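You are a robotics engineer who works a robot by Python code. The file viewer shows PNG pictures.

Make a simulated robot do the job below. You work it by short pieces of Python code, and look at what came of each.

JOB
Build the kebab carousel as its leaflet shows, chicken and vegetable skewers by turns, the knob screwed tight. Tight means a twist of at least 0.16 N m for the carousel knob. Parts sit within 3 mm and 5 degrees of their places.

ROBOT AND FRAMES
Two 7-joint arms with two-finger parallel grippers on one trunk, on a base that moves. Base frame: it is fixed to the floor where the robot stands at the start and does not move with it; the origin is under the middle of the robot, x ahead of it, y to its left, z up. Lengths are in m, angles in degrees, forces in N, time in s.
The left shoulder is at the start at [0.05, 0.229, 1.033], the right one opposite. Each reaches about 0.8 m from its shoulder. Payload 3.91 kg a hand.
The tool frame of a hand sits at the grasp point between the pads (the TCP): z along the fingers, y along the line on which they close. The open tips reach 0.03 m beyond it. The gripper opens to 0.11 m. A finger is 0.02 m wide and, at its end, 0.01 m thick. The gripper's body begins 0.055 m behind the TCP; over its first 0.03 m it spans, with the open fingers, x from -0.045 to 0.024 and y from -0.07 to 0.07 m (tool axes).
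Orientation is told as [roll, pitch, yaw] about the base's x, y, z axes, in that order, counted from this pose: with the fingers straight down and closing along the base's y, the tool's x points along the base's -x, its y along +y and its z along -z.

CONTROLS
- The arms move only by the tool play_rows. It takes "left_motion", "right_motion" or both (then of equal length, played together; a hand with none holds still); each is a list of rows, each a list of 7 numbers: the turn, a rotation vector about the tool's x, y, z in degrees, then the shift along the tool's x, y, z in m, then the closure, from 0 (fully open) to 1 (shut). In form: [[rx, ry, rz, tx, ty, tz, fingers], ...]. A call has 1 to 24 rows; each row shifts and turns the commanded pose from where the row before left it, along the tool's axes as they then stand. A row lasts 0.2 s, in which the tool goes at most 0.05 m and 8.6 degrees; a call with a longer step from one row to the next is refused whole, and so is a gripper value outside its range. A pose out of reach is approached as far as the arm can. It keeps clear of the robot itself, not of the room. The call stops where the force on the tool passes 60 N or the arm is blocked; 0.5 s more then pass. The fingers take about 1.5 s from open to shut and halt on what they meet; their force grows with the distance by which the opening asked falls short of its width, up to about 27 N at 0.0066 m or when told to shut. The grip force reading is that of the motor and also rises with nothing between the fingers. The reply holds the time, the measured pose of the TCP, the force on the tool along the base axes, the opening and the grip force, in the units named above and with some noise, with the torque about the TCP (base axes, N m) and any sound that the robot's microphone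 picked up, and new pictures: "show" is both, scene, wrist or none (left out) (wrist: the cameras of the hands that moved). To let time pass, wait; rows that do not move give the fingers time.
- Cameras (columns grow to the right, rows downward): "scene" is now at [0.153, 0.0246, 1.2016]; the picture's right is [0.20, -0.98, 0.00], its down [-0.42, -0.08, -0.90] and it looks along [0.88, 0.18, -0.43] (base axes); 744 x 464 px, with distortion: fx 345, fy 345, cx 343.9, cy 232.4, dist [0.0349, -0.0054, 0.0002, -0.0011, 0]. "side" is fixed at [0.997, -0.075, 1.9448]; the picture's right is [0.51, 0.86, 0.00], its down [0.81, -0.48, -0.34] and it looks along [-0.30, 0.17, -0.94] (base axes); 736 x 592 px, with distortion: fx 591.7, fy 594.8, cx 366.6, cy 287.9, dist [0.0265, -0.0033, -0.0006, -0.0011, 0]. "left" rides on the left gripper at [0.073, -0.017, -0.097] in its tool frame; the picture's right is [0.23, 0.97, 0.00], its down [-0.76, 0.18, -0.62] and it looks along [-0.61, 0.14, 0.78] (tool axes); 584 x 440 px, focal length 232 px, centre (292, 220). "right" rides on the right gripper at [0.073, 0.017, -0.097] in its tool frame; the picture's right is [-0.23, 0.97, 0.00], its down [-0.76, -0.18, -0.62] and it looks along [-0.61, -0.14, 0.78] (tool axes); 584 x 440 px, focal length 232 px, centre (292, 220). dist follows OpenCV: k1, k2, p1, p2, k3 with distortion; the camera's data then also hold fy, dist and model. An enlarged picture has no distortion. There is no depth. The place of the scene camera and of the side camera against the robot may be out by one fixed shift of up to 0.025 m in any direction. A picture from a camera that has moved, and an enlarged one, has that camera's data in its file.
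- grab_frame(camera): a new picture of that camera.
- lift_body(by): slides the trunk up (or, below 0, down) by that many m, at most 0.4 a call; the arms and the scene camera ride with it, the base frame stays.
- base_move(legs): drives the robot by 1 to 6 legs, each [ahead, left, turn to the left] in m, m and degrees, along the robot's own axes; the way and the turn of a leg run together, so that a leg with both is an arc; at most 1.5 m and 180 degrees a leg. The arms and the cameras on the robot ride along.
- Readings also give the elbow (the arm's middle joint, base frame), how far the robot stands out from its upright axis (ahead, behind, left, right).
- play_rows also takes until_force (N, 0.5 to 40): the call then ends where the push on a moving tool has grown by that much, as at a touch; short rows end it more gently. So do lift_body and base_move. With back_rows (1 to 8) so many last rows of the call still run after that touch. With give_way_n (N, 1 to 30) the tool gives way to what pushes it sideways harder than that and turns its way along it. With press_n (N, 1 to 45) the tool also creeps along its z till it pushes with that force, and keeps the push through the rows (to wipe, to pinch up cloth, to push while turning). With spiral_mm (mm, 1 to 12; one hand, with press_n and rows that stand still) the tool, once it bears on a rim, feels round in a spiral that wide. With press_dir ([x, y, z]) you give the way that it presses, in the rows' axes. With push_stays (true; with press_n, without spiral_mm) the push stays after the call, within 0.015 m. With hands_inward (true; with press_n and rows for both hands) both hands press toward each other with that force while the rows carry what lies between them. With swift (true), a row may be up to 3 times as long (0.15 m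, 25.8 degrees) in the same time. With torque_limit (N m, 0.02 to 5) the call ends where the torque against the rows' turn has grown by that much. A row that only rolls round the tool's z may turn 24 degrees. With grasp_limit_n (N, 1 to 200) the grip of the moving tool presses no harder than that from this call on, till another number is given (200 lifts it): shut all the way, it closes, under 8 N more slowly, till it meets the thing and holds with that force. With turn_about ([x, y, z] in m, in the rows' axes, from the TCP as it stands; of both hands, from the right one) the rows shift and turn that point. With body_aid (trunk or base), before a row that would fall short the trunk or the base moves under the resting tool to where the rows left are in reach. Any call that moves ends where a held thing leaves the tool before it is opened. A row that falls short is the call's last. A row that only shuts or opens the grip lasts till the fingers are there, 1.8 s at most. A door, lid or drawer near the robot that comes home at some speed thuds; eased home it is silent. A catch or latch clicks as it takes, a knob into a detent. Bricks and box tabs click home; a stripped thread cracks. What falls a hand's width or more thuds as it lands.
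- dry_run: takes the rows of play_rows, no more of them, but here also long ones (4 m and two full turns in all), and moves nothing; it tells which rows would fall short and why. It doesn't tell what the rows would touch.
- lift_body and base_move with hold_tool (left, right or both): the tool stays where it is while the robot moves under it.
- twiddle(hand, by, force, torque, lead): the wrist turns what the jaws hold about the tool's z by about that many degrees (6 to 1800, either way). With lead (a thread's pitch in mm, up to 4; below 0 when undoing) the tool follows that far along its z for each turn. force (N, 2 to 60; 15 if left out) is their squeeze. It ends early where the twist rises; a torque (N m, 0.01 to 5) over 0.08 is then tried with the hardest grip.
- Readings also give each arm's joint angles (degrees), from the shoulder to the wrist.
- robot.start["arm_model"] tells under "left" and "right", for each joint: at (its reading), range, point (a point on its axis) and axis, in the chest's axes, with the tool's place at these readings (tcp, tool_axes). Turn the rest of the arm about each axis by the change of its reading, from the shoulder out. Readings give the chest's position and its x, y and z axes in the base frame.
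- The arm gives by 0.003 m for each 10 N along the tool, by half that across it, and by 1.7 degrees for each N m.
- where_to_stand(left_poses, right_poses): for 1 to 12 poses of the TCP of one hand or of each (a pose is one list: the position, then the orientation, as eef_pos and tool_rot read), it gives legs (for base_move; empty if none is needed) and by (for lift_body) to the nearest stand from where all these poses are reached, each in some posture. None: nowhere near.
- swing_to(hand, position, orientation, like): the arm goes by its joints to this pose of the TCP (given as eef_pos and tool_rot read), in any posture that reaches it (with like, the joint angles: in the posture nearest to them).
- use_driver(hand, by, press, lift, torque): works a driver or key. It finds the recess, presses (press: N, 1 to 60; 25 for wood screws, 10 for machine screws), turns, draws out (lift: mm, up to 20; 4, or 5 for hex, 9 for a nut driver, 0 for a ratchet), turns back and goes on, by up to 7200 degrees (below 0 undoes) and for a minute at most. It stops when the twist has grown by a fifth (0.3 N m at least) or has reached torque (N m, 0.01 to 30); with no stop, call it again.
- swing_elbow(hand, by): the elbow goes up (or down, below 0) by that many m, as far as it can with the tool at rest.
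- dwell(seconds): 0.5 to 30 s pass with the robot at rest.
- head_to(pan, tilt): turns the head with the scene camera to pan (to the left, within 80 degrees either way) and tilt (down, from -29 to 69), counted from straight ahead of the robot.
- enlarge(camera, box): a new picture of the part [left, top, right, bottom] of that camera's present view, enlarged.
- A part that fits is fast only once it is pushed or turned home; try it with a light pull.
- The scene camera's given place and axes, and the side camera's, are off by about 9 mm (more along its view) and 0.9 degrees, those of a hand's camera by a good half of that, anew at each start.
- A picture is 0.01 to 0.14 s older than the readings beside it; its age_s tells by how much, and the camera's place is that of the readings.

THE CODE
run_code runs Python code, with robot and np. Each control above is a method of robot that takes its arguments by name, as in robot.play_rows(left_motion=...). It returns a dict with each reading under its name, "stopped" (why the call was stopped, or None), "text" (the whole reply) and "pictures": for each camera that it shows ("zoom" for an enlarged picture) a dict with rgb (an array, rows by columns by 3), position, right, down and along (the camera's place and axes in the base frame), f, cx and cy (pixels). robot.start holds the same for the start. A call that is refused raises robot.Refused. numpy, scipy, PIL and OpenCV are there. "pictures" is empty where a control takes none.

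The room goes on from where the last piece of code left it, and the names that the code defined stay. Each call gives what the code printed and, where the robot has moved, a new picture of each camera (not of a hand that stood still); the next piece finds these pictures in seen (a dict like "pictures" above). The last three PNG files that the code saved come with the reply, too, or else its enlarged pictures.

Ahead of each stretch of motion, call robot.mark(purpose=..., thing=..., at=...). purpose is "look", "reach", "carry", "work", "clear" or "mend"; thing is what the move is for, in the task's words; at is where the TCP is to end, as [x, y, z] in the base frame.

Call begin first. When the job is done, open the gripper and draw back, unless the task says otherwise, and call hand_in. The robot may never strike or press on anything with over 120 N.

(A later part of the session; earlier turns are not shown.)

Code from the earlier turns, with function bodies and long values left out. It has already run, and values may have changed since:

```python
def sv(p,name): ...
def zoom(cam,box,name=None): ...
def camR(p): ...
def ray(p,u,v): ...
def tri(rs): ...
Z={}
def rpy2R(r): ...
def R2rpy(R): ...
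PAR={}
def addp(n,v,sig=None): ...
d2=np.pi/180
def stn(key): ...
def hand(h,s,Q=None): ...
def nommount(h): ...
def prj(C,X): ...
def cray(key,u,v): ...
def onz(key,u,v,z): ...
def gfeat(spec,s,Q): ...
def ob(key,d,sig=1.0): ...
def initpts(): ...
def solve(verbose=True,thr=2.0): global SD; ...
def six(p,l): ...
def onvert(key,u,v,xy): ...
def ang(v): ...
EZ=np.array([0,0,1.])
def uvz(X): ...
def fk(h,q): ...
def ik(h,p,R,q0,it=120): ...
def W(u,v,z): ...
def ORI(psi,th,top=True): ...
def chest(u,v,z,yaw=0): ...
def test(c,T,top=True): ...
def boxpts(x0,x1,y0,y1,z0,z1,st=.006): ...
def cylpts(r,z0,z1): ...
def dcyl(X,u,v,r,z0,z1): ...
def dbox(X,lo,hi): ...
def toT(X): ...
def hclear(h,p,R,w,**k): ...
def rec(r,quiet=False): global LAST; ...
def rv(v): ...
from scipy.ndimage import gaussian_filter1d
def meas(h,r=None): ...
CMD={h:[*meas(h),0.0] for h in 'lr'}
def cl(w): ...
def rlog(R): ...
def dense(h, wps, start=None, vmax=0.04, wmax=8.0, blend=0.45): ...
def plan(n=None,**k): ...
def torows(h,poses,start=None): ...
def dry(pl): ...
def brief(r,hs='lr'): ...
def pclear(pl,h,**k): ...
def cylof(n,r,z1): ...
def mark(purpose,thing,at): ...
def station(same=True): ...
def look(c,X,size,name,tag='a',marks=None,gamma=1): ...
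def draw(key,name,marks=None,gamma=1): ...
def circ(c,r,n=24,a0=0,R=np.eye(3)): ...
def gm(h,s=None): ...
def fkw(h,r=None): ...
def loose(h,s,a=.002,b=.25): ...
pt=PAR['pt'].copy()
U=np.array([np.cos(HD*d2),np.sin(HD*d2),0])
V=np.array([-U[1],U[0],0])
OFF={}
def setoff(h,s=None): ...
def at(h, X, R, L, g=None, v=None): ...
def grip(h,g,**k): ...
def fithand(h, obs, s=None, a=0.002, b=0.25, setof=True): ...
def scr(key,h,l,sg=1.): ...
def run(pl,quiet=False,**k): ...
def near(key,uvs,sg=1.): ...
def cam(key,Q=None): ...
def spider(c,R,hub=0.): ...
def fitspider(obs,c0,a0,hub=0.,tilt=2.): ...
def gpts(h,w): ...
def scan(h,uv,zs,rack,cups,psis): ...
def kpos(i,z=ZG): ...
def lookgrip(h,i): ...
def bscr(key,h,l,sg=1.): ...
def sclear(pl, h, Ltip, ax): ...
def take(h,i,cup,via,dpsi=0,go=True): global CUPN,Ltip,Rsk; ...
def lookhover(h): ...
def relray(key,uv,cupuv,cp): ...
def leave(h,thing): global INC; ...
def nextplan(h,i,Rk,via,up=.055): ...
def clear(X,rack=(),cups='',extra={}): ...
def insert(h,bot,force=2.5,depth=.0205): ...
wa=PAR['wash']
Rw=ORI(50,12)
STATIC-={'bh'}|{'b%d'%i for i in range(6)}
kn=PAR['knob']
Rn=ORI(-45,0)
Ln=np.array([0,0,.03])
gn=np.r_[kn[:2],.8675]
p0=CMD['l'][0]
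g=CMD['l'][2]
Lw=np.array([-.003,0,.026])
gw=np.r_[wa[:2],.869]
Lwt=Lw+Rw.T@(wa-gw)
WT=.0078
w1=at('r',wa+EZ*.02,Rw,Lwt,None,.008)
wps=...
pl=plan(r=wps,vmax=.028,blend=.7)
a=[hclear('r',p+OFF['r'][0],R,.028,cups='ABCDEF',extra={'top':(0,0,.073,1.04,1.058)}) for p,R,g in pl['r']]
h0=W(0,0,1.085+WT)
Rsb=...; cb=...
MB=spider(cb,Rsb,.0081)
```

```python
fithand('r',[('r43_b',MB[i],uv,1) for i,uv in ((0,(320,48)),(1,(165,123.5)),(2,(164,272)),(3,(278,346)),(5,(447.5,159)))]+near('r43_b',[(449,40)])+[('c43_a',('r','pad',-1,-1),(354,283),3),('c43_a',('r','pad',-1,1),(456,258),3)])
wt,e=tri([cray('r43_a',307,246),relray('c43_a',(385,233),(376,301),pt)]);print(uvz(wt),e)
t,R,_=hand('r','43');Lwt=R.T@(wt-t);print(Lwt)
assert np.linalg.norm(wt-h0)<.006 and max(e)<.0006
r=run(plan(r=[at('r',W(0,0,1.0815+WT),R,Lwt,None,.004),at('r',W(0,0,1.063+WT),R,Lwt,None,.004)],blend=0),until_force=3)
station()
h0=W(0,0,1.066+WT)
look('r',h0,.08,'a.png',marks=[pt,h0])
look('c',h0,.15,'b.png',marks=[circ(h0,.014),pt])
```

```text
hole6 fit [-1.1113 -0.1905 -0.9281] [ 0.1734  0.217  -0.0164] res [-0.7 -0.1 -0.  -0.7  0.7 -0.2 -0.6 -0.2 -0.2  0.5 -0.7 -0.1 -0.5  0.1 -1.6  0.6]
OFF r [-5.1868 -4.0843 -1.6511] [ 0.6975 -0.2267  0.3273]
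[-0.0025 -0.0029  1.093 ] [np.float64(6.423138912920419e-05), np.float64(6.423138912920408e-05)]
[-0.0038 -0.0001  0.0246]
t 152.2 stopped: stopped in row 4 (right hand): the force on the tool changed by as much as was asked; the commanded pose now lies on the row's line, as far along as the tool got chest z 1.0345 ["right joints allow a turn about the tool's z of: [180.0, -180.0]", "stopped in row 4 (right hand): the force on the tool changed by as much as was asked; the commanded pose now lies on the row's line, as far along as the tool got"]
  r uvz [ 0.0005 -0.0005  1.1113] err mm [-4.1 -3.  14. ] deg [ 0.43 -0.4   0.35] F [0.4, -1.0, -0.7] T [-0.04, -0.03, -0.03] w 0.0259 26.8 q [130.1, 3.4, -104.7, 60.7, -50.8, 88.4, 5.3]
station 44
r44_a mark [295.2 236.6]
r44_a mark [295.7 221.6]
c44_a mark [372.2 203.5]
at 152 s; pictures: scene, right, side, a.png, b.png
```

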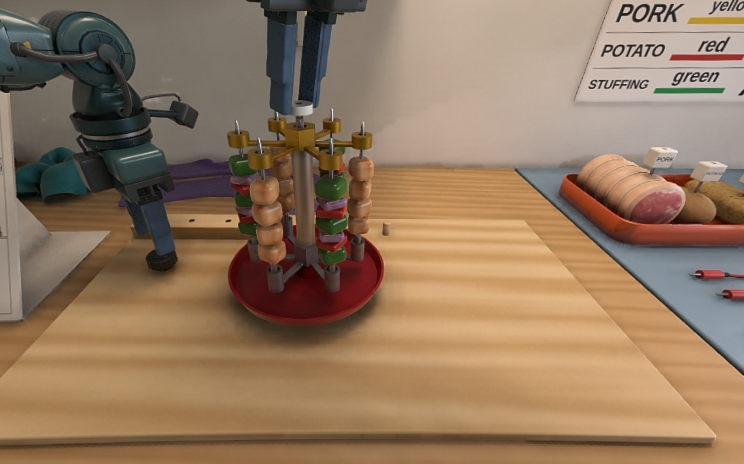

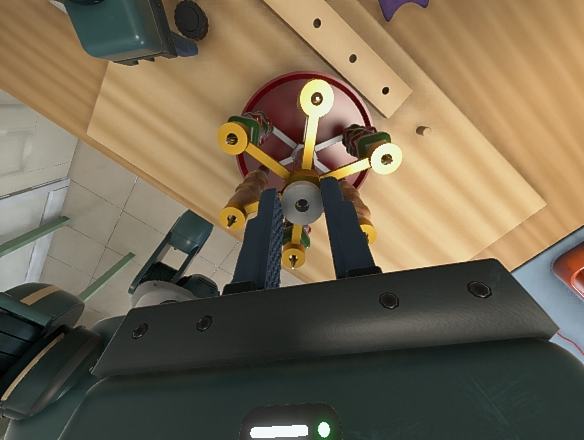

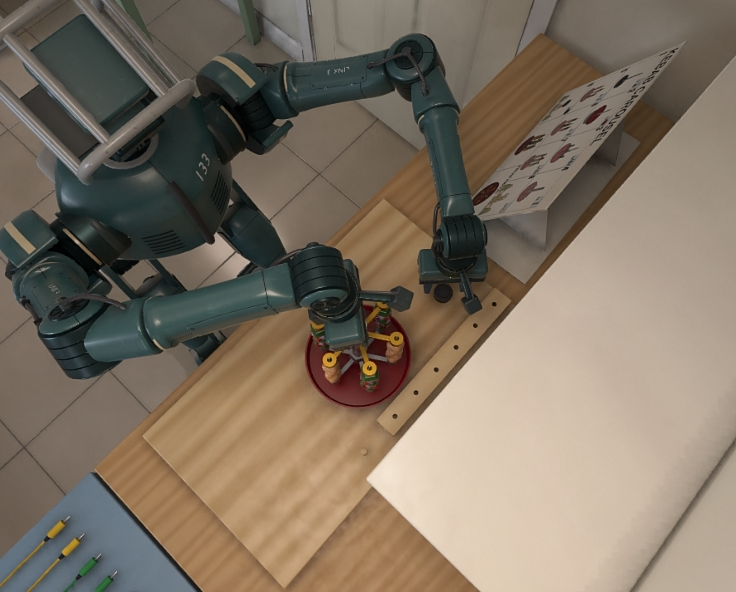

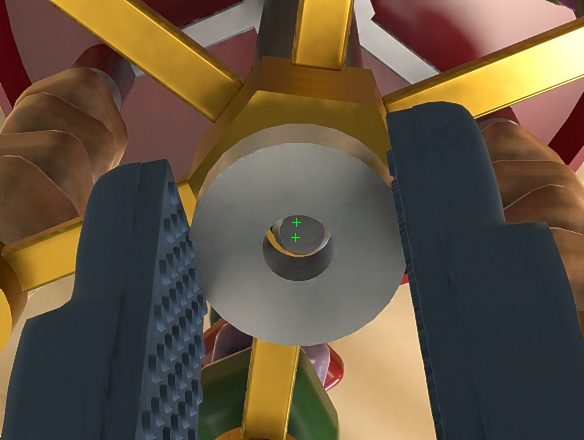

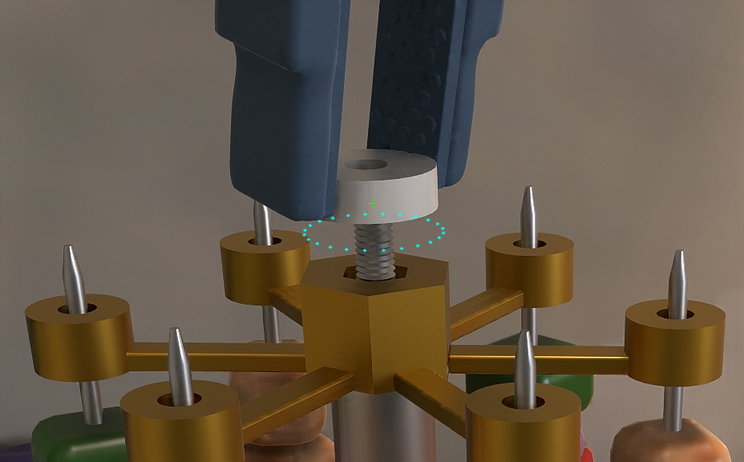

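```python
p=CMD['r'][0]-V*.0009-U*.0002
r=run(plan(r=[(p,None,None,.002),(p-EZ*.014,None,None,.003)],blend=0),until_force=5,give_way_n=1.5)
station()
look('r',h0,.08,'a.png',marks=[pt,h0])
look('c',h0,.15,'b.png',marks=[circ(h0,.014),pt])
```

```text
t 153.7 stopped: None chest z 1.0345 ["right joints allow a turn about the tool's z of: [180.0, -180.0]"]
  r uvz [-0.001  -0.0008  1.0983] err mm [-6.7 -3.9 -0.7] deg [ 0.56 -0.35  0.37] F [-1.0, -0.1, 0.9] T [0.02, 0.02, 0.05] w 0.0259 26.9 q [129.4, 4.4, -105.1, 63.5, -51.5, 86.4, 6.4]
station 45
r45_a mark [294.9 237.7]
r45_a mark [295.4 221.9]
c45_a mark [372.2 203.5]
at 154 s; pictures: scene, right, side, a.png, b.png
```

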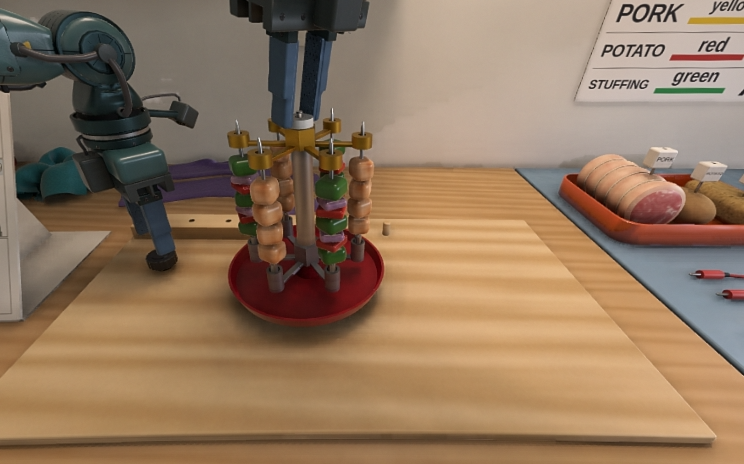

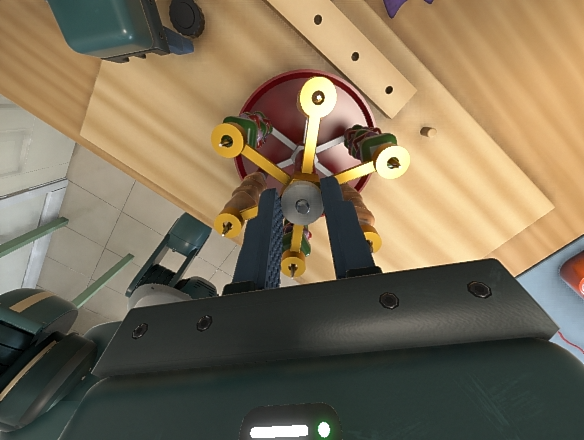

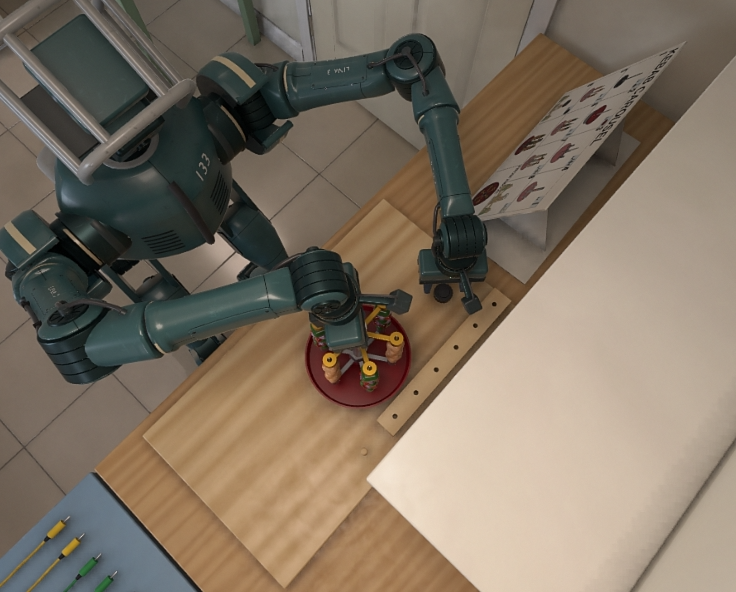

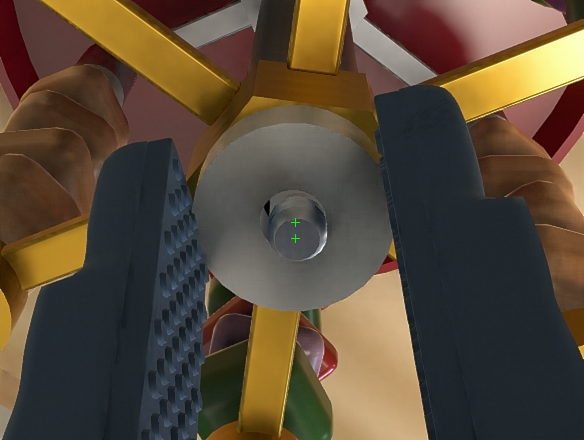

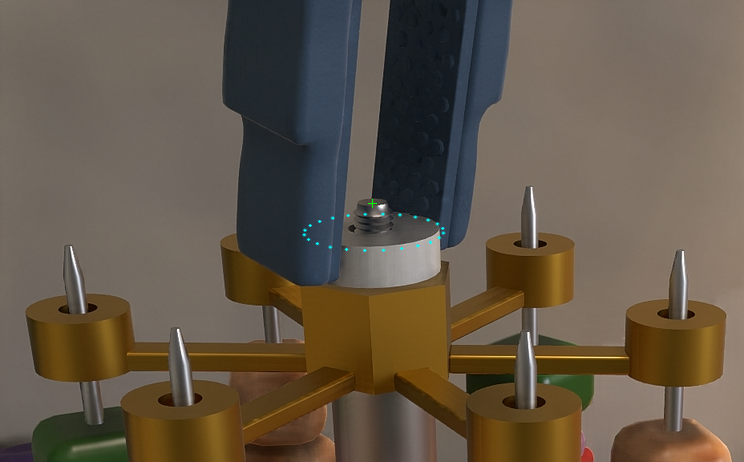

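```python
look('l',kn+U*.035,.26,'a.png',tag='k',marks=[kn,circ(kn,.011,12),circ(kn-EZ*.002,.018,16)],gamma=.6)
look('c',meas('l')[0],.25,'b.png',tag='k',marks=[gm('l'),kn],gamma=.6)
look('s',meas('l')[0],.2,'c.png',tag='k',marks=[gm('l'),kn,circ(kn,.011,12)],gamma=.6)
```

```text
l45_k mark [333.6 243.5]
c45_k mark [409.5 352.4]
s45_k mark [355.6 354.4]
at 154 s; pictures: a.png, b.png, c.png
```

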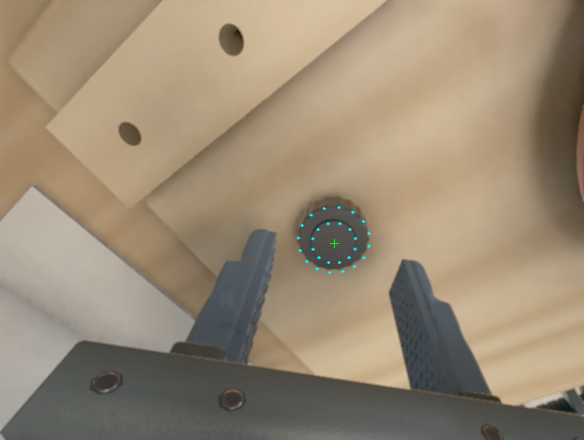

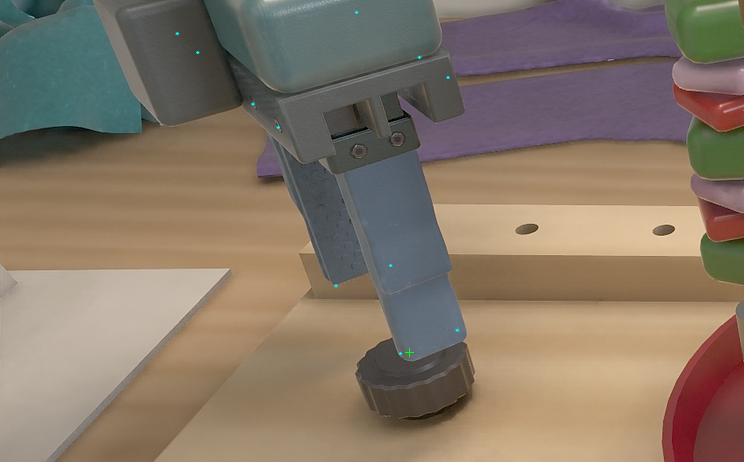

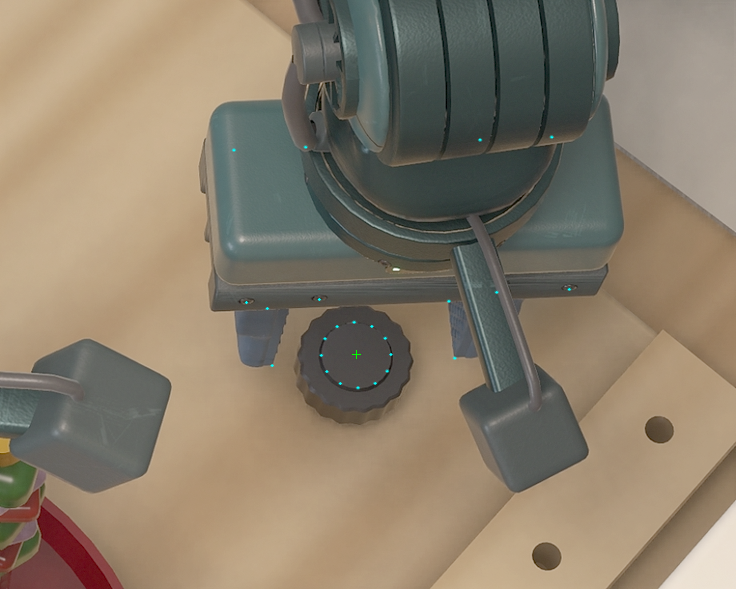

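```python
fithand('l',scr('s45_k','l',[(569,287.5),None,(319.5,298),(246,300.5)])+near('l45_k',[(333.5,240.5),(231.5,39.5),(130,133.5)])+[('c45_k',('l','scr',-1,2),(278,126.5),1.5),('c45_k',('l','pad',-1,-1),(336,283),2)])
mark('clear','carousel washer',CMD['r'][0]+EZ*.04);grip('r',cl(.04))
p0=CMD['r'][0]
pl=plan(blend=.55,vmax=.034,r=[(p0+EZ*.038-V*.005,None,None,.025),at('r',W(-.075,-.2,1.11),ORI(66,58),Lw)],l=[at('l',gn,Rn,Ln,cl(.048),.01)])
a=[hclear('r',p+OFF['r'][0],R,.04,cups='ABCDEF',extra={'top':(0,0,.073,1.04,1.058)}) for p,R,g in pl['r']];print(a)
assert min(a[2:])[0]>.008 and 'every row' in dry(pl)['text']
mark('reach','carousel knob',at('l',gn,Rn,Ln)[0])
r=run(pl)
station()
look('l',kn+U*.02,.2,'a.png',marks=[kn,circ(kn,.011,12)],gamma=.6)
look('c',meas('l')[0],.2,'b.png',marks=[gm('l'),kn],gamma=.6)
look('s',meas('l')[0],.2,'c.png',marks=[gm('l'),kn,circ(kn,.011,12)],gamma=.6)
```

```text
knob hole2 hole1 fit [-0.2666  0.0413  0.4092] [-0.0324  0.0986 -0.0167] res [-0.   0.3 -0.6 -0.1  0.1  0.4 -0.1  2.  -0.5  0.5  0.7 -1.2 -1.1 -0.6 -0.7  0.9]
OFF l [ 0.1579 -0.6821  1.9953] [ 0.2927 -0.0234  0.1114]
t 154.2 stopped: None chest z 1.0345 ["right joints allow a turn about the tool's z of: [180.0, -180.0]"]
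  r uvz [ 0.     -0.0026  1.0984] err mm [-5.2 -5.3 -0.6] deg [ 0.56 -0.35  0.37] F [-0.1, 0.1, 0.0] T [-0.04, 0.02, 0.01] w 0.0402 0.1 q [129.4, 4.5, -105.1, 63.7, -51.5, 86.3, 6.4]
[(0.0097, 'top'), (0.0109, 'post'), (0.023, 'post'), (0.0305, 'E'), (0.0337, 'E'), (0.0497, 'E'), (0.0703, 'top'), (0.0951, 'top'), (0.1233, 'top'), (0.1412, 'top'), (0.1434, 'top')]
11 rows; every row is in reach
t 156.8 stopped: None chest z 1.0343 ["left joints allow a turn about the tool's z of: [170.0, -180.0]", "right joints allow a turn about the tool's z of: [200.0, -150.0]"]
  r uvz [-0.0835 -0.2199  1.1247] err mm [-5.  -5.3 -3.3] deg [ 0.57 -0.42  0.59] F [0.4, 0.7, -0.7] T [0.01, -0.01, 0.0] w 0.0402 0.0 q [124.3, 71.8, -91.6, 114.0, -47.5, 58.4, -20.8]
  l uvz [0.0358 0.1984 0.8973] err mm [ 2.6 -0.9  1.8] deg [ 0.19 -0.42  0.21] F [0.5, -0.1, 1.1] T [0.01, 0.03, -0.01] w 0.0489 0.1 q [113.5, 38.9, -116.6, 83.9, -70.6, 80.9, -5.5]
station 46
l46_a mark [323.  261.4]
c46_a mark [378.  278.3]
s46_a mark [361.5 306.8]
at 157 s; pictures: scene, right, left, side, a.png, b.png, c.png
```

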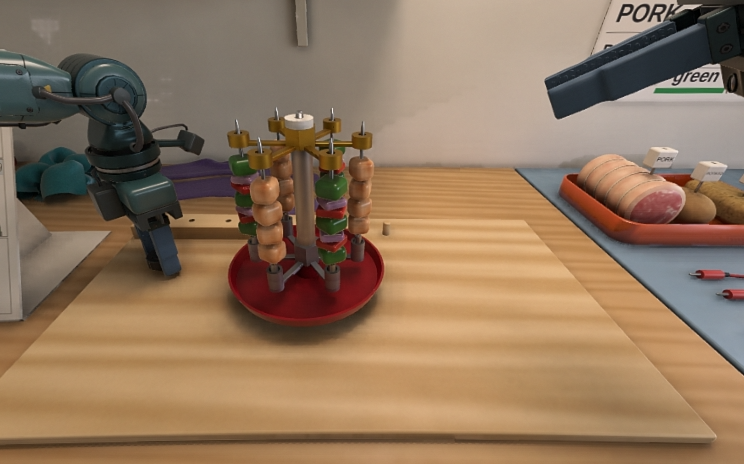

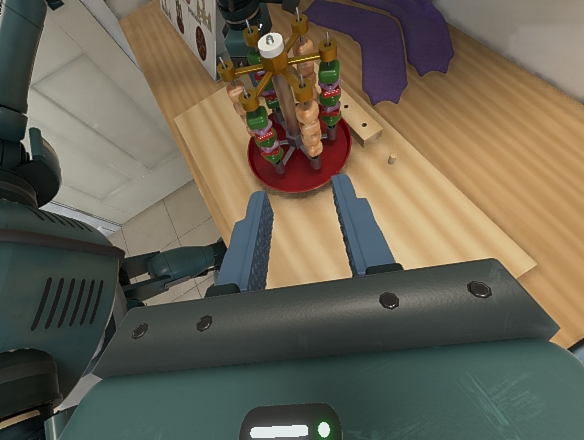

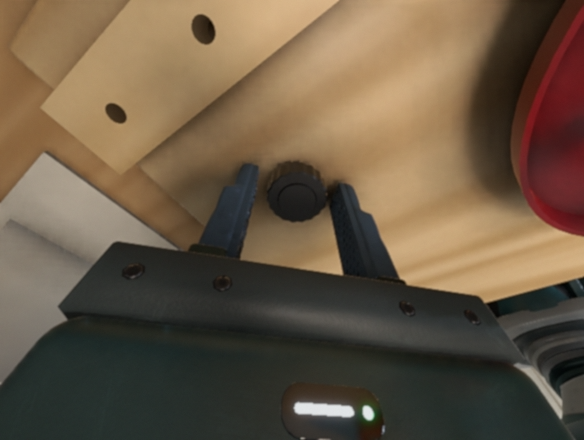

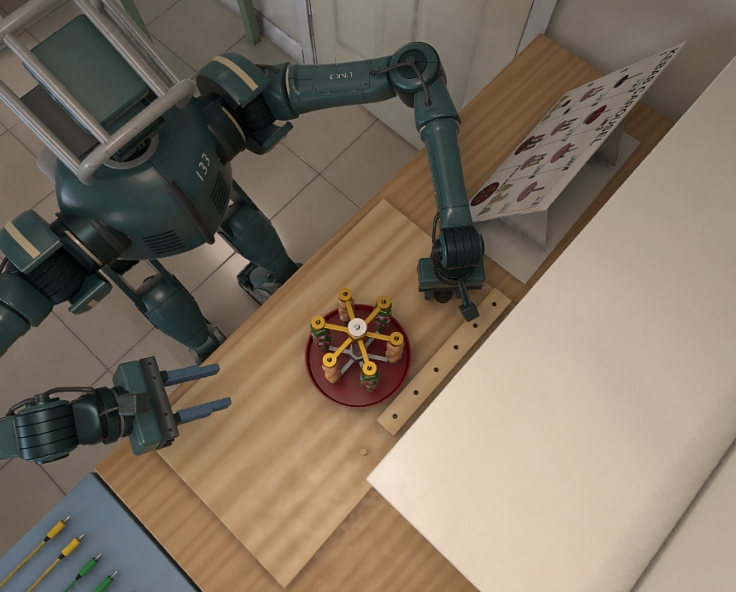

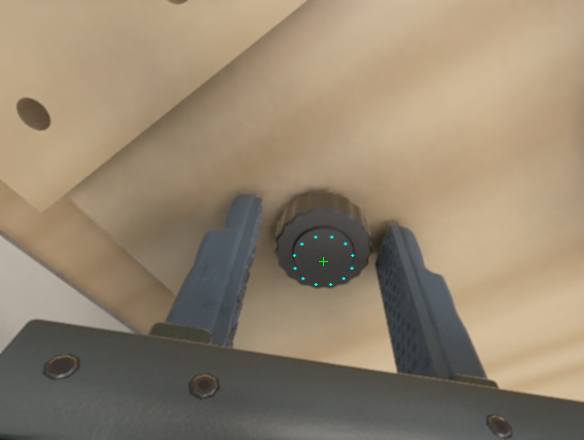

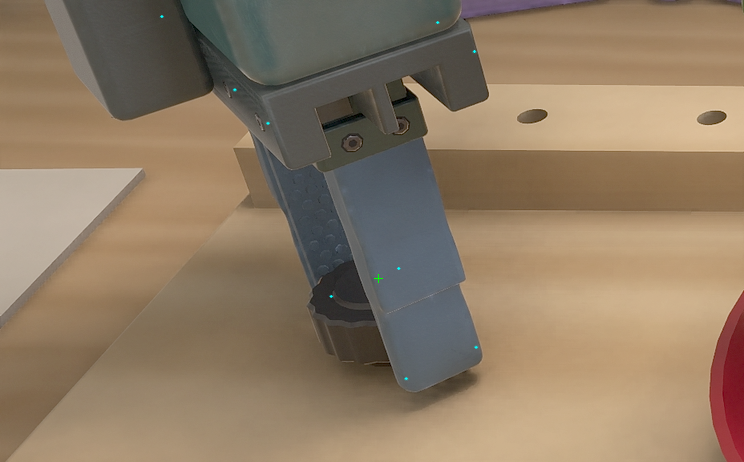

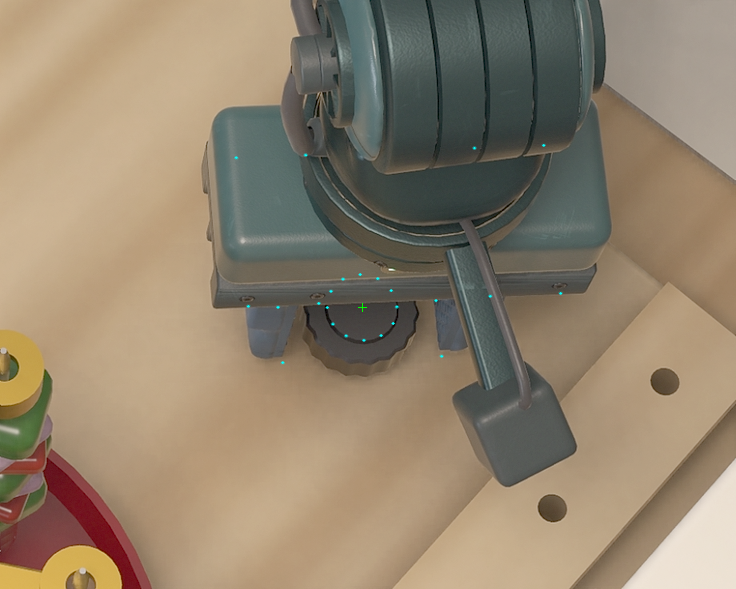

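```python
fithand('l',scr('s46_a','l',[(560,286),None,(317.5,296),(246.5,299)])+near('l46_a',[(323.5,254.5),(33.5,114)])+bscr('c46_a','l',[None,None,(228,89),(260,122)],1.5)+near('l46_full',[(203,29)],.8))
t,R,_=hand('l','46');Lk=R.T@(kn-t);print('knob in tool',Lk,'tilt',rlog(R@Rn.T)/d2)
assert np.linalg.norm(Lk[:2])<.003
sh=R[:,:2]@Lk[:2]*(np.linalg.norm(Lk[:2])>.0006)
run({'l':[(CMD['l'][0]+sh,CMD['l'][1],1.)]})
if LAST['left_finger_force']<20: grip('l',1.)
assert .033<LAST['left_grip_width']<.038
STATIC.discard('knob');KH=kn[2]-.862;Lkb=np.array([0,0,Lk[2]+KH])
Rp=ORI(-35,0)
w1=at('l',np.r_[kn[:2],.882],Rn,Lkb,None,.008)
OFF['l']=(np.array([.0008,-.0005,.001]),rv(np.array([.25,-.1,.15])*d2))
wps=[w1,at('l',W(.005,.175,1.02),ORI(-42,0),Lkb),at('l',W(0,.115,1.108),Rp,Lkb),at('l',W(0,0,1.10),Rp,Lkb),at('l',W(0,0,1.0845),Rp,Lkb,None,.01)]
pl=plan(l=wps,vmax=.028,blend=.7)
a=[hclear('l',p+OFF['l'][0],R,.036,cups='ABCDEF',extra={'top':(0,0,.073,1.04,1.058)}) for p,R,g in pl['l']];print(a)
assert min(a[3:])[0]>.008 and 'every row' in dry(pl)['text']
mark('carry','carousel knob',at('l',W(0,0,1.078),Rp,Lkb)[0])
r=run(pl)
station()
h0=W(0,0,1.0845);mk=[circ(h0,.01,12),circ(h0+EZ*KH,.011,12),circ(h0+EZ*.005,.018,16)]
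look('l',cb,.24,'a.png',marks=[MB,h0+EZ*KH],gamma=.7)
look('r',h0,.12,'c.png',marks=[pt]+mk,gamma=.6)
look('c',h0,.15,'b.png',marks=[gm('l'),pt]+mk,gamma=.6)
```

```text
knob hole1 hole2 fit [-1.8842  0.4211  0.6326] [-0.159   0.2639  0.0025] res [-1.   0.9 -0.1  0.6  0.5  0.4 -0.8  1.5  0.9 -2.  -1.5  0.1 -0.9  0.2 -0.3  1.2]
OFF l [ 0.749  -0.5237  2.4279] [ 0.0333 -0.1587  0.2148]
knob in tool [-0.0005  0.0004  0.0143] tilt [-0.2593 -0.1358  0.103 ]
t 157.5 stopped: None chest z 1.0342 ["left joints allow a turn about the tool's z of: [170.0, -180.0]"]
  l uvz [0.0339 0.1998 0.8981] err mm [ 1.1 -0.1  2.6] deg [ 0.19 -0.42  0.21] F [0.2, 0.4, -0.2] T [0.0, 0.02, -0.02] w 0.0334 26.7 q [113.6, 39.2, -116.6, 84.4, -70.6, 80.9, -5.2]
[(0.0047, 'board'), (0.0075, 'board'), (0.0141, 'board'), (0.0246, 'board'), (0.0436, 'board'), (0.0438, 'B'), (0.0472, 'B'), (0.0522, 'top'), (0.0592, 'top'), (0.0571, 'B'), (0.0485, 'B'), (0.0424, 'top'), (0.0408, 'B'), (0.0401, 'B'), (0.0398, 'B'), (0.0311, 'post'), (0.0268, 'post'), (0.023, 'post'), (0.0179, 'post'), (0.0153, 'post'), (0.015, 'post')]
21 rows; every row is in reach
t 161.8 stopped: None chest z 1.0354 ["left joints allow a turn about the tool's z of: [190.0, -170.0]"]
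  l uvz [ 0.0008 -0.0018  1.1217] err mm [ 2.1 -2.   2.3] deg [ 0.25 -0.1   0.05] F [0.1, -0.2, 0.2] T [0.0, 0.0, -0.02] w 0.0334 27.1 q [129.0, 6.2, -104.4, 55.9, -52.5, 104.2, 14.6]
station 47
l47_a mark [293.8 288.2]
r47_a mark [303.  189.5]
c47_a mark [374.6 258. ]
at 162 s; pictures: scene, left, side, a.png, c.png, b.png
```

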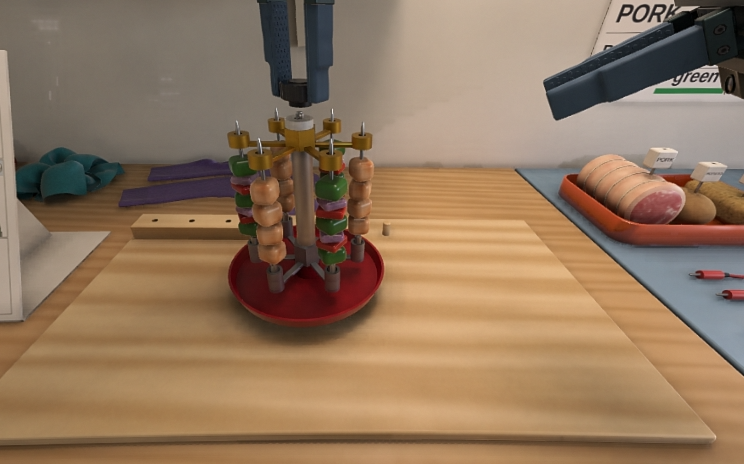

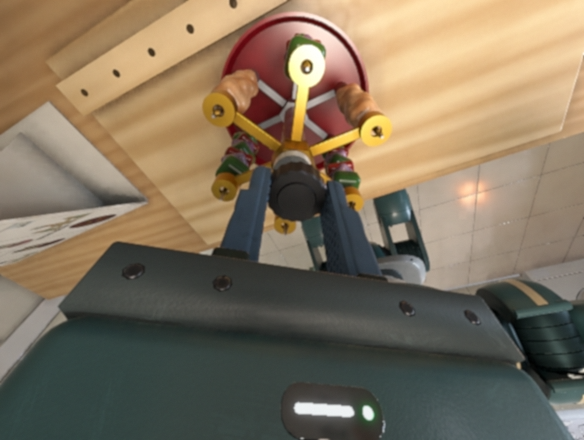

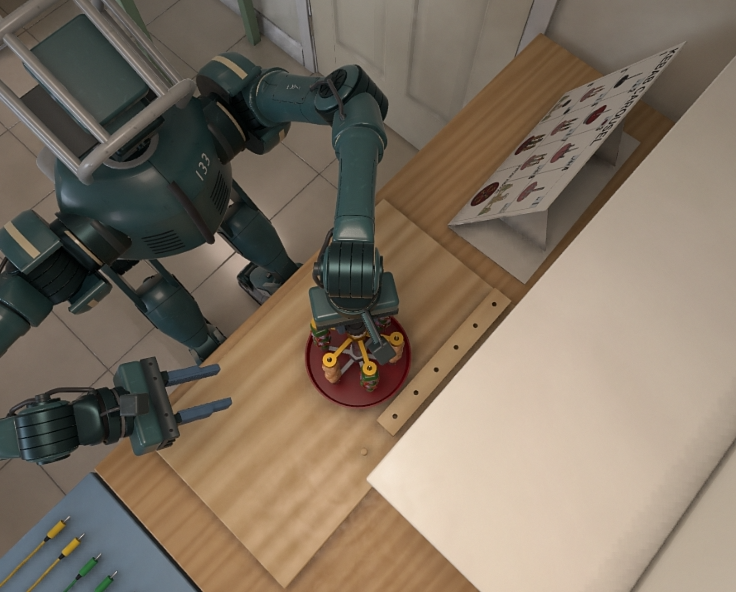

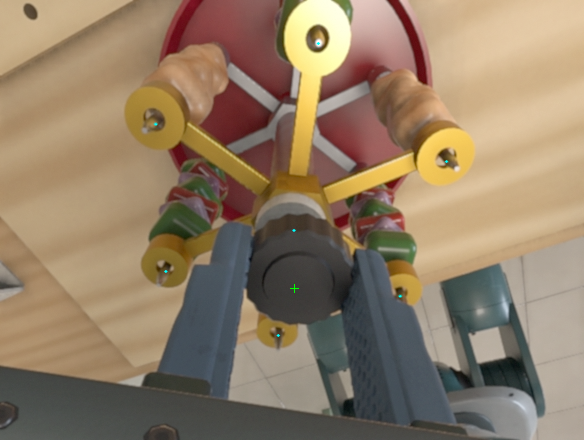

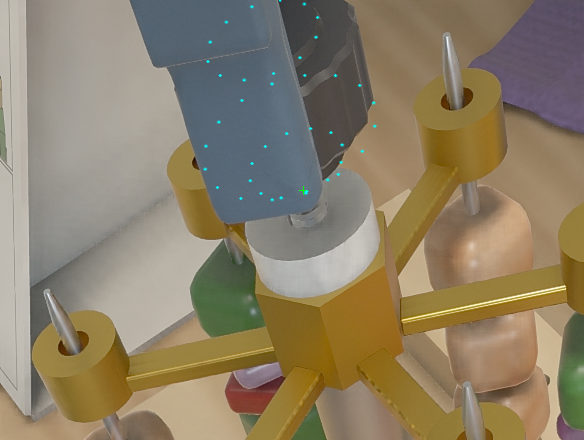

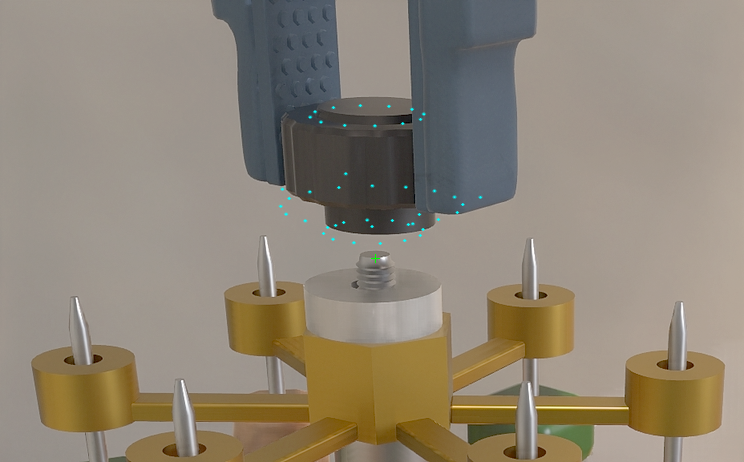

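```python
fithand('l',[('l47_a',MB[i],uv,1) for i,uv in ((0,(155.5,119.5)),(5,(318,37)),(4,(446.5,157)),(1,(165,267)),(2,(277,333)))]+near('l47_a',[(30,11)])+near('l47_full',[(84,92),(116.5,72.5),(152,51.5),(191,28)],.8))
kt,e=tri([cray('l47_a',298,285),relray('c47_a',(371.5,107.5),(374,254.5),pt)]);print(uvz(kt),e)
t,R,_=hand('l','47');print('top in tool',R.T@(kt-t),'tilt',rlog(R@Rp.T)/d2)
kb=kt+R[:,2]*KH;print(uvz(kb),prj(cam('c47_a'),kb)-prj(cam('c47_a'),pt)+[374,254.5])
assert np.linalg.norm(kb-h0)<.005 and max(e)<.0007
Lkb=R.T@(kb-t)
r=run(plan(l=[at('l',W(0,0,1.0815),Rp,Lkb,None,.003),at('l',W(0,0,1.073),Rp,Lkb,None,.002)],blend=0),until_force=4,give_way_n=1.5)
def lookknob():
    station();h0=W(0,0,1.0738);mk=[circ(h0,.011,12),circ(h0+EZ*KH,.011,12)]
    look('l',cb,.24,'a.png',marks=[MB,h0+EZ*KH],gamma=.7)
    look('r',h0,.12,'c.png',gamma=.6)
    look('c',h0,.15,'b.png',marks=mk,gamma=.6)
lookknob()
```

```text
hole3 hole1 hole2 hole3 hole4 fit [-1.3751  0.2064  0.3386] [-0.0517  0.0579  0.074 ] res [-0.8 -0.7  0.3  0.6  0.2  0.1 -0.2  0.7  0.7 -0.8  0.7 -0.3  0.6 -0.6 -0.2  0.1 -0.6  0.3 -0.9  0.8]
OFF l [ 0.6759 -1.7589  2.6068] [ 0.1983 -0.0421  0.1232]
[-0.0004 -0.0011  1.1069] [np.float64(6.843311396225246e-05), np.float64(6.843311396216391e-05)]
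top in tool [ 0.0001 -0.0001  0.0151] tilt [-0.0518  0.0579 -0.0267]
[-0.0004 -0.0012  1.0853] [377.9349 223.9225]
t 163.3 stopped: stopped in row 6 (left hand): the force on the tool changed by as much as was asked; the commanded pose now lies on the row's line, as far along as the tool got chest z 1.0353 ["left joints allow a turn about the tool's z of: [190.0, -170.0]", "stopped in row 6 (left hand): the force on the tool changed by as much as was asked; the commanded pose now lies on the row's line, as far along as the tool got"]
  l uvz [ 0.0007 -0.0008  1.1152] err mm [ 1.7 -2.3  8.1] deg [ 0.2  -0.04  0.02] F [0.8, 0.0, -0.2] T [0.01, -0.03, -0.02] w 0.0334 26.9 q [128.6, 6.9, -104.5, 57.4, -52.9, 103.2, 15.0]
station 48
l48_a mark [293.5 272.7]
at 163 s; pictures: scene, left, side, a.png, c.png, b.png
```

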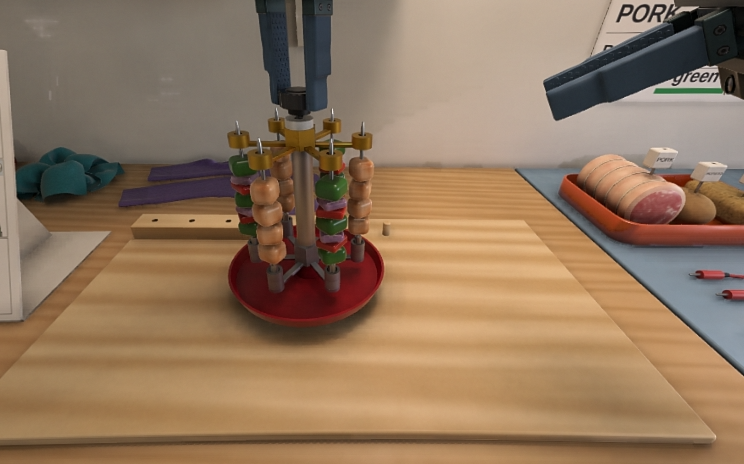

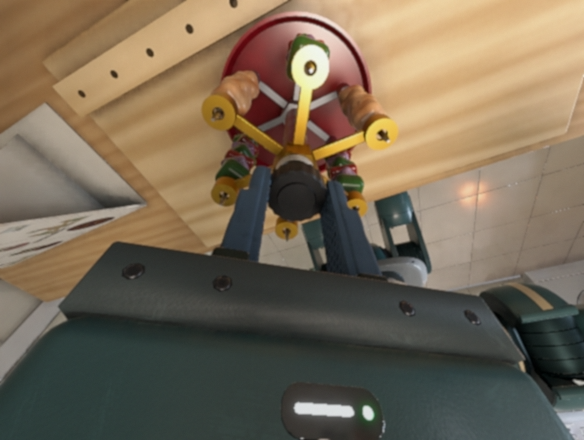

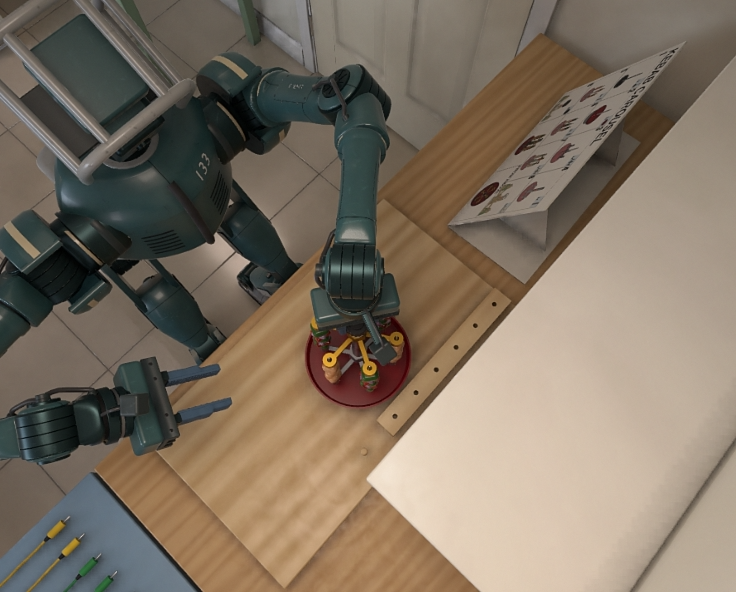

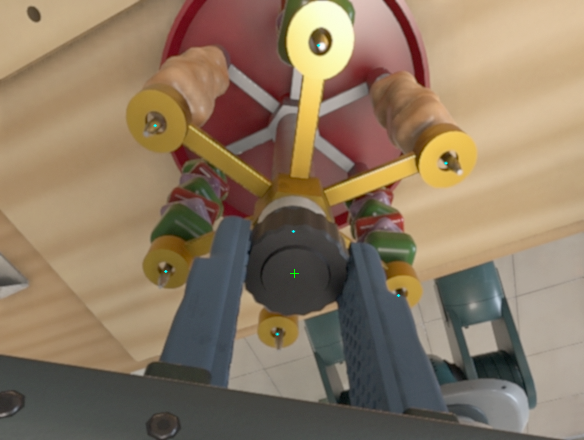

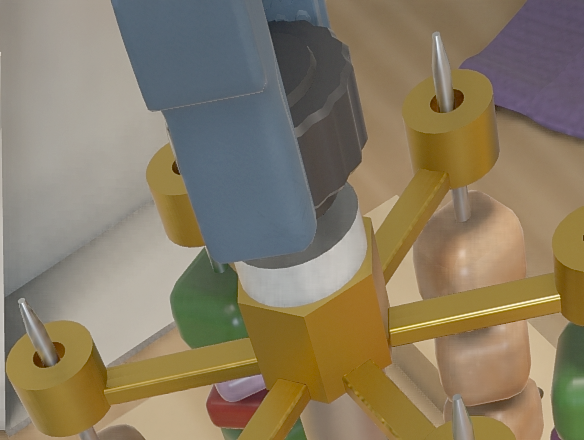

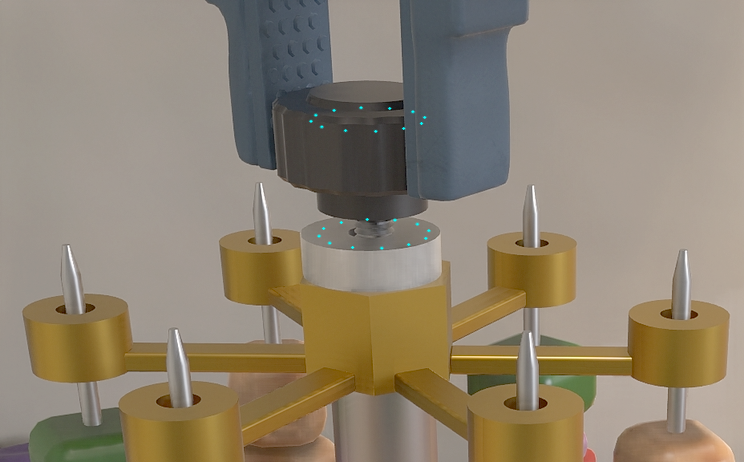

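```python
g_=np.asarray(Z['c41_b']['rgb']).astype(float).mean(2)[132:192,362:380].mean(1);g_-=gaussian_filter1d(g_,5);F_=np.abs(np.fft.rfft(g_,2048));per=2048/(np.argmax(F_[100:])+100)
print('pitch mm',per*(onvert('c41_b',371,140,pt)[2]-onvert('c41_b',371,180,pt)[2])/40*1e3)
def kz(key,uv): return onvert(key,*uv,pt)[2]
print('knob top',kz('c48_a',(365,91.5)))
mark('work','carousel knob',meas('l')[0]-EZ*.005)
p,R,g=CMD['l']
r=run({'l':[(p,R@rv([0,0,a*d2]),1.) for a in (0,10,30,50,70,90,110,130,150,165)]},press_n=5,torque_limit=.25)
lookknob()
```

```text
pitch mm 1.2555966274713257
knob top 1.1004013662063952
t 165.8 stopped: None chest z 1.0354 ["left joints allow a turn about the tool's z of: [20.0, -340.0]"]
  l uvz [ 0.0016 -0.0005  1.1145] err mm [ 1.4 -1.3  1.9] deg [ 0.09 -0.14  0.12] F [1.9, 0.0, 4.4] T [0.03, 0.11, 0.02] w 0.0334 27.2 q [117.5, 7.7, -82.6, 57.6, -71.5, 113.0, -144.2]
station 49
l49_a mark [293.5 270.3]
at 166 s; pictures: scene, left, side, a.png, c.png, b.png
```

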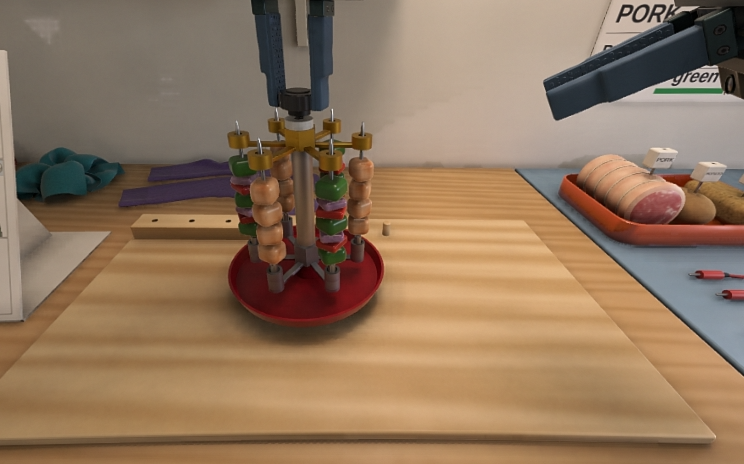

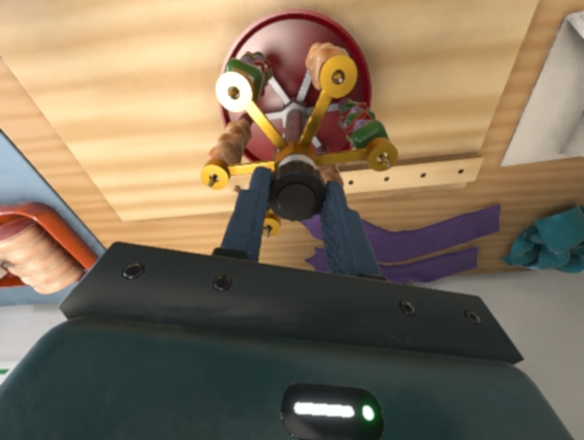

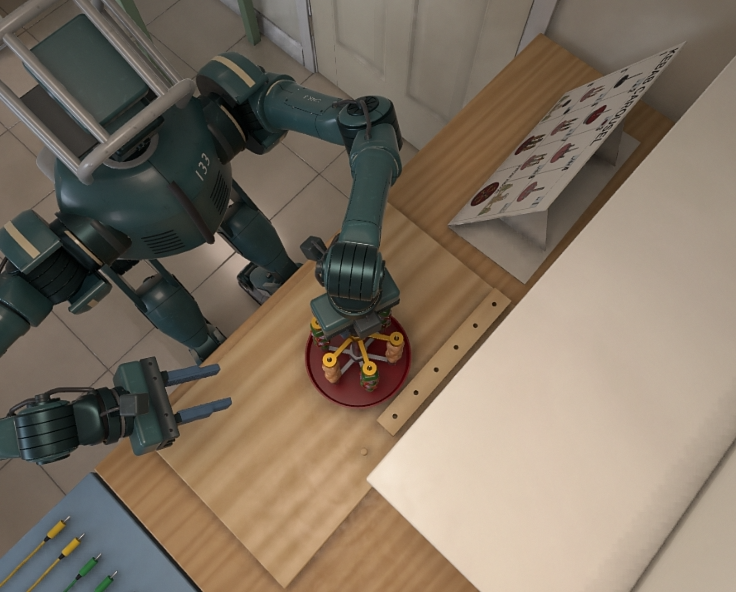

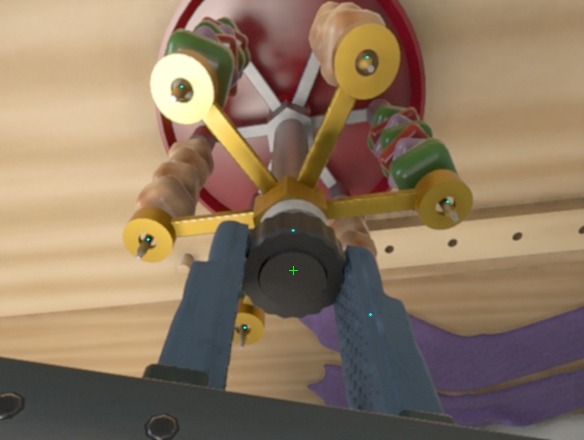

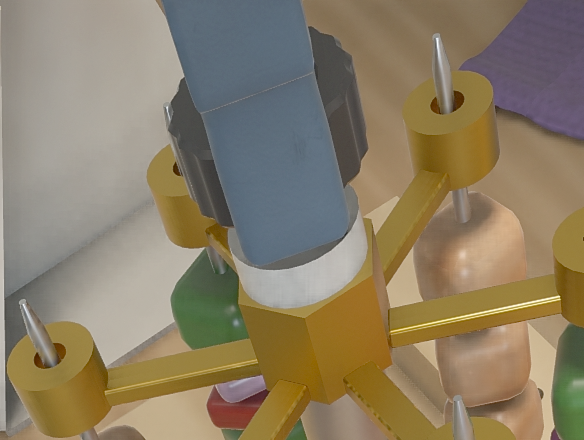

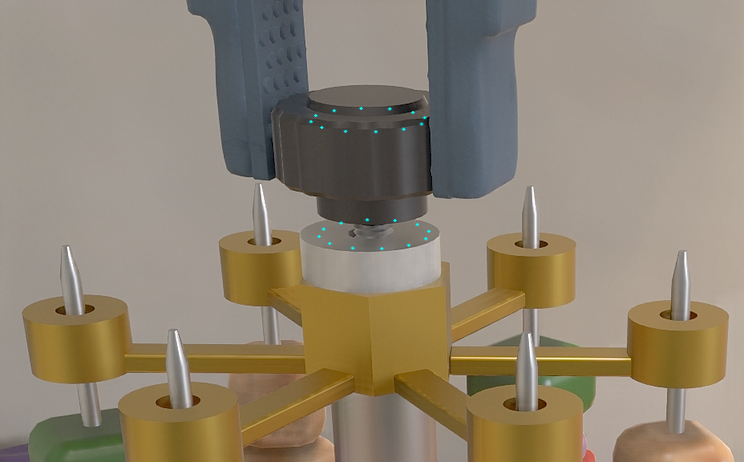

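```python
mark('work','carousel knob',meas('l')[0]-EZ*.0044)
r=rec(robot.twiddle(hand='left',by=1600,force=15,torque=.25,lead=1.25))
CMD['l']=[*meas('l'),cl(r['left_grip_width'])]
lookknob()
```

```text
t: 219.8
left_eef_pos: [0.7647, 0.0345, 1.1098]
left_tool_rot: [-0.5, -0.2, 166.3]
left_force: [0.7, -0.2, -0.3]
left_mean force: [0.17, -0.1, 0.05]
left_ft_torque: [0.0, 0.0, -0.01]
left_grip_width: 0.0518
left_finger_force: 0.0
left_joint angles: [117.9, 7.8, -84.5, 58.3, -70.4, 112.2, 25.2]
left_elbow: [0.5372, 0.1933, 1.1841]
right_eef_pos: [0.7476, -0.1986, 1.1236]
right_tool_rot: [0.3, 57.8, -96.7]
right_force: [-1.6, -0.1, -0.1]
right_mean force: [0.24, 0.05, 0.01]
right_ft_torque: [-0.02, 0.0, -0.05]
right_grip_width: 0.0402
right_finger_force: 0.1
right_joint angles: [124.2, 71.7, -91.6, 114.0, -47.6, 58.4, -20.8]
right_elbow: [0.5886, -0.5959, 1.1004]
trunk travel left (down, up): [-0.255, 0.248]
robot x, y, heading: [0.3023, -0.1386, 16.3]
stands out: [0.591, 0.295, 0.317, 0.58]
chest position: [0.3019, -0.1414, 1.0354]
chest axes: [[0.9578, 0.2873, 0.0], [-0.2873, 0.9578, 0.0], [0.0, 0.0, 1.0]]
head pan, tilt: [0.1, 33.0]
fingers rolled: 1083.0
strokes: 9
stopped: the twist at the wrist rose to the torque asked for
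station 50
l50_a mark [292.9 273.3]
at 220 s; pictures: scene, left, side, a.png, c.png, b.png
```

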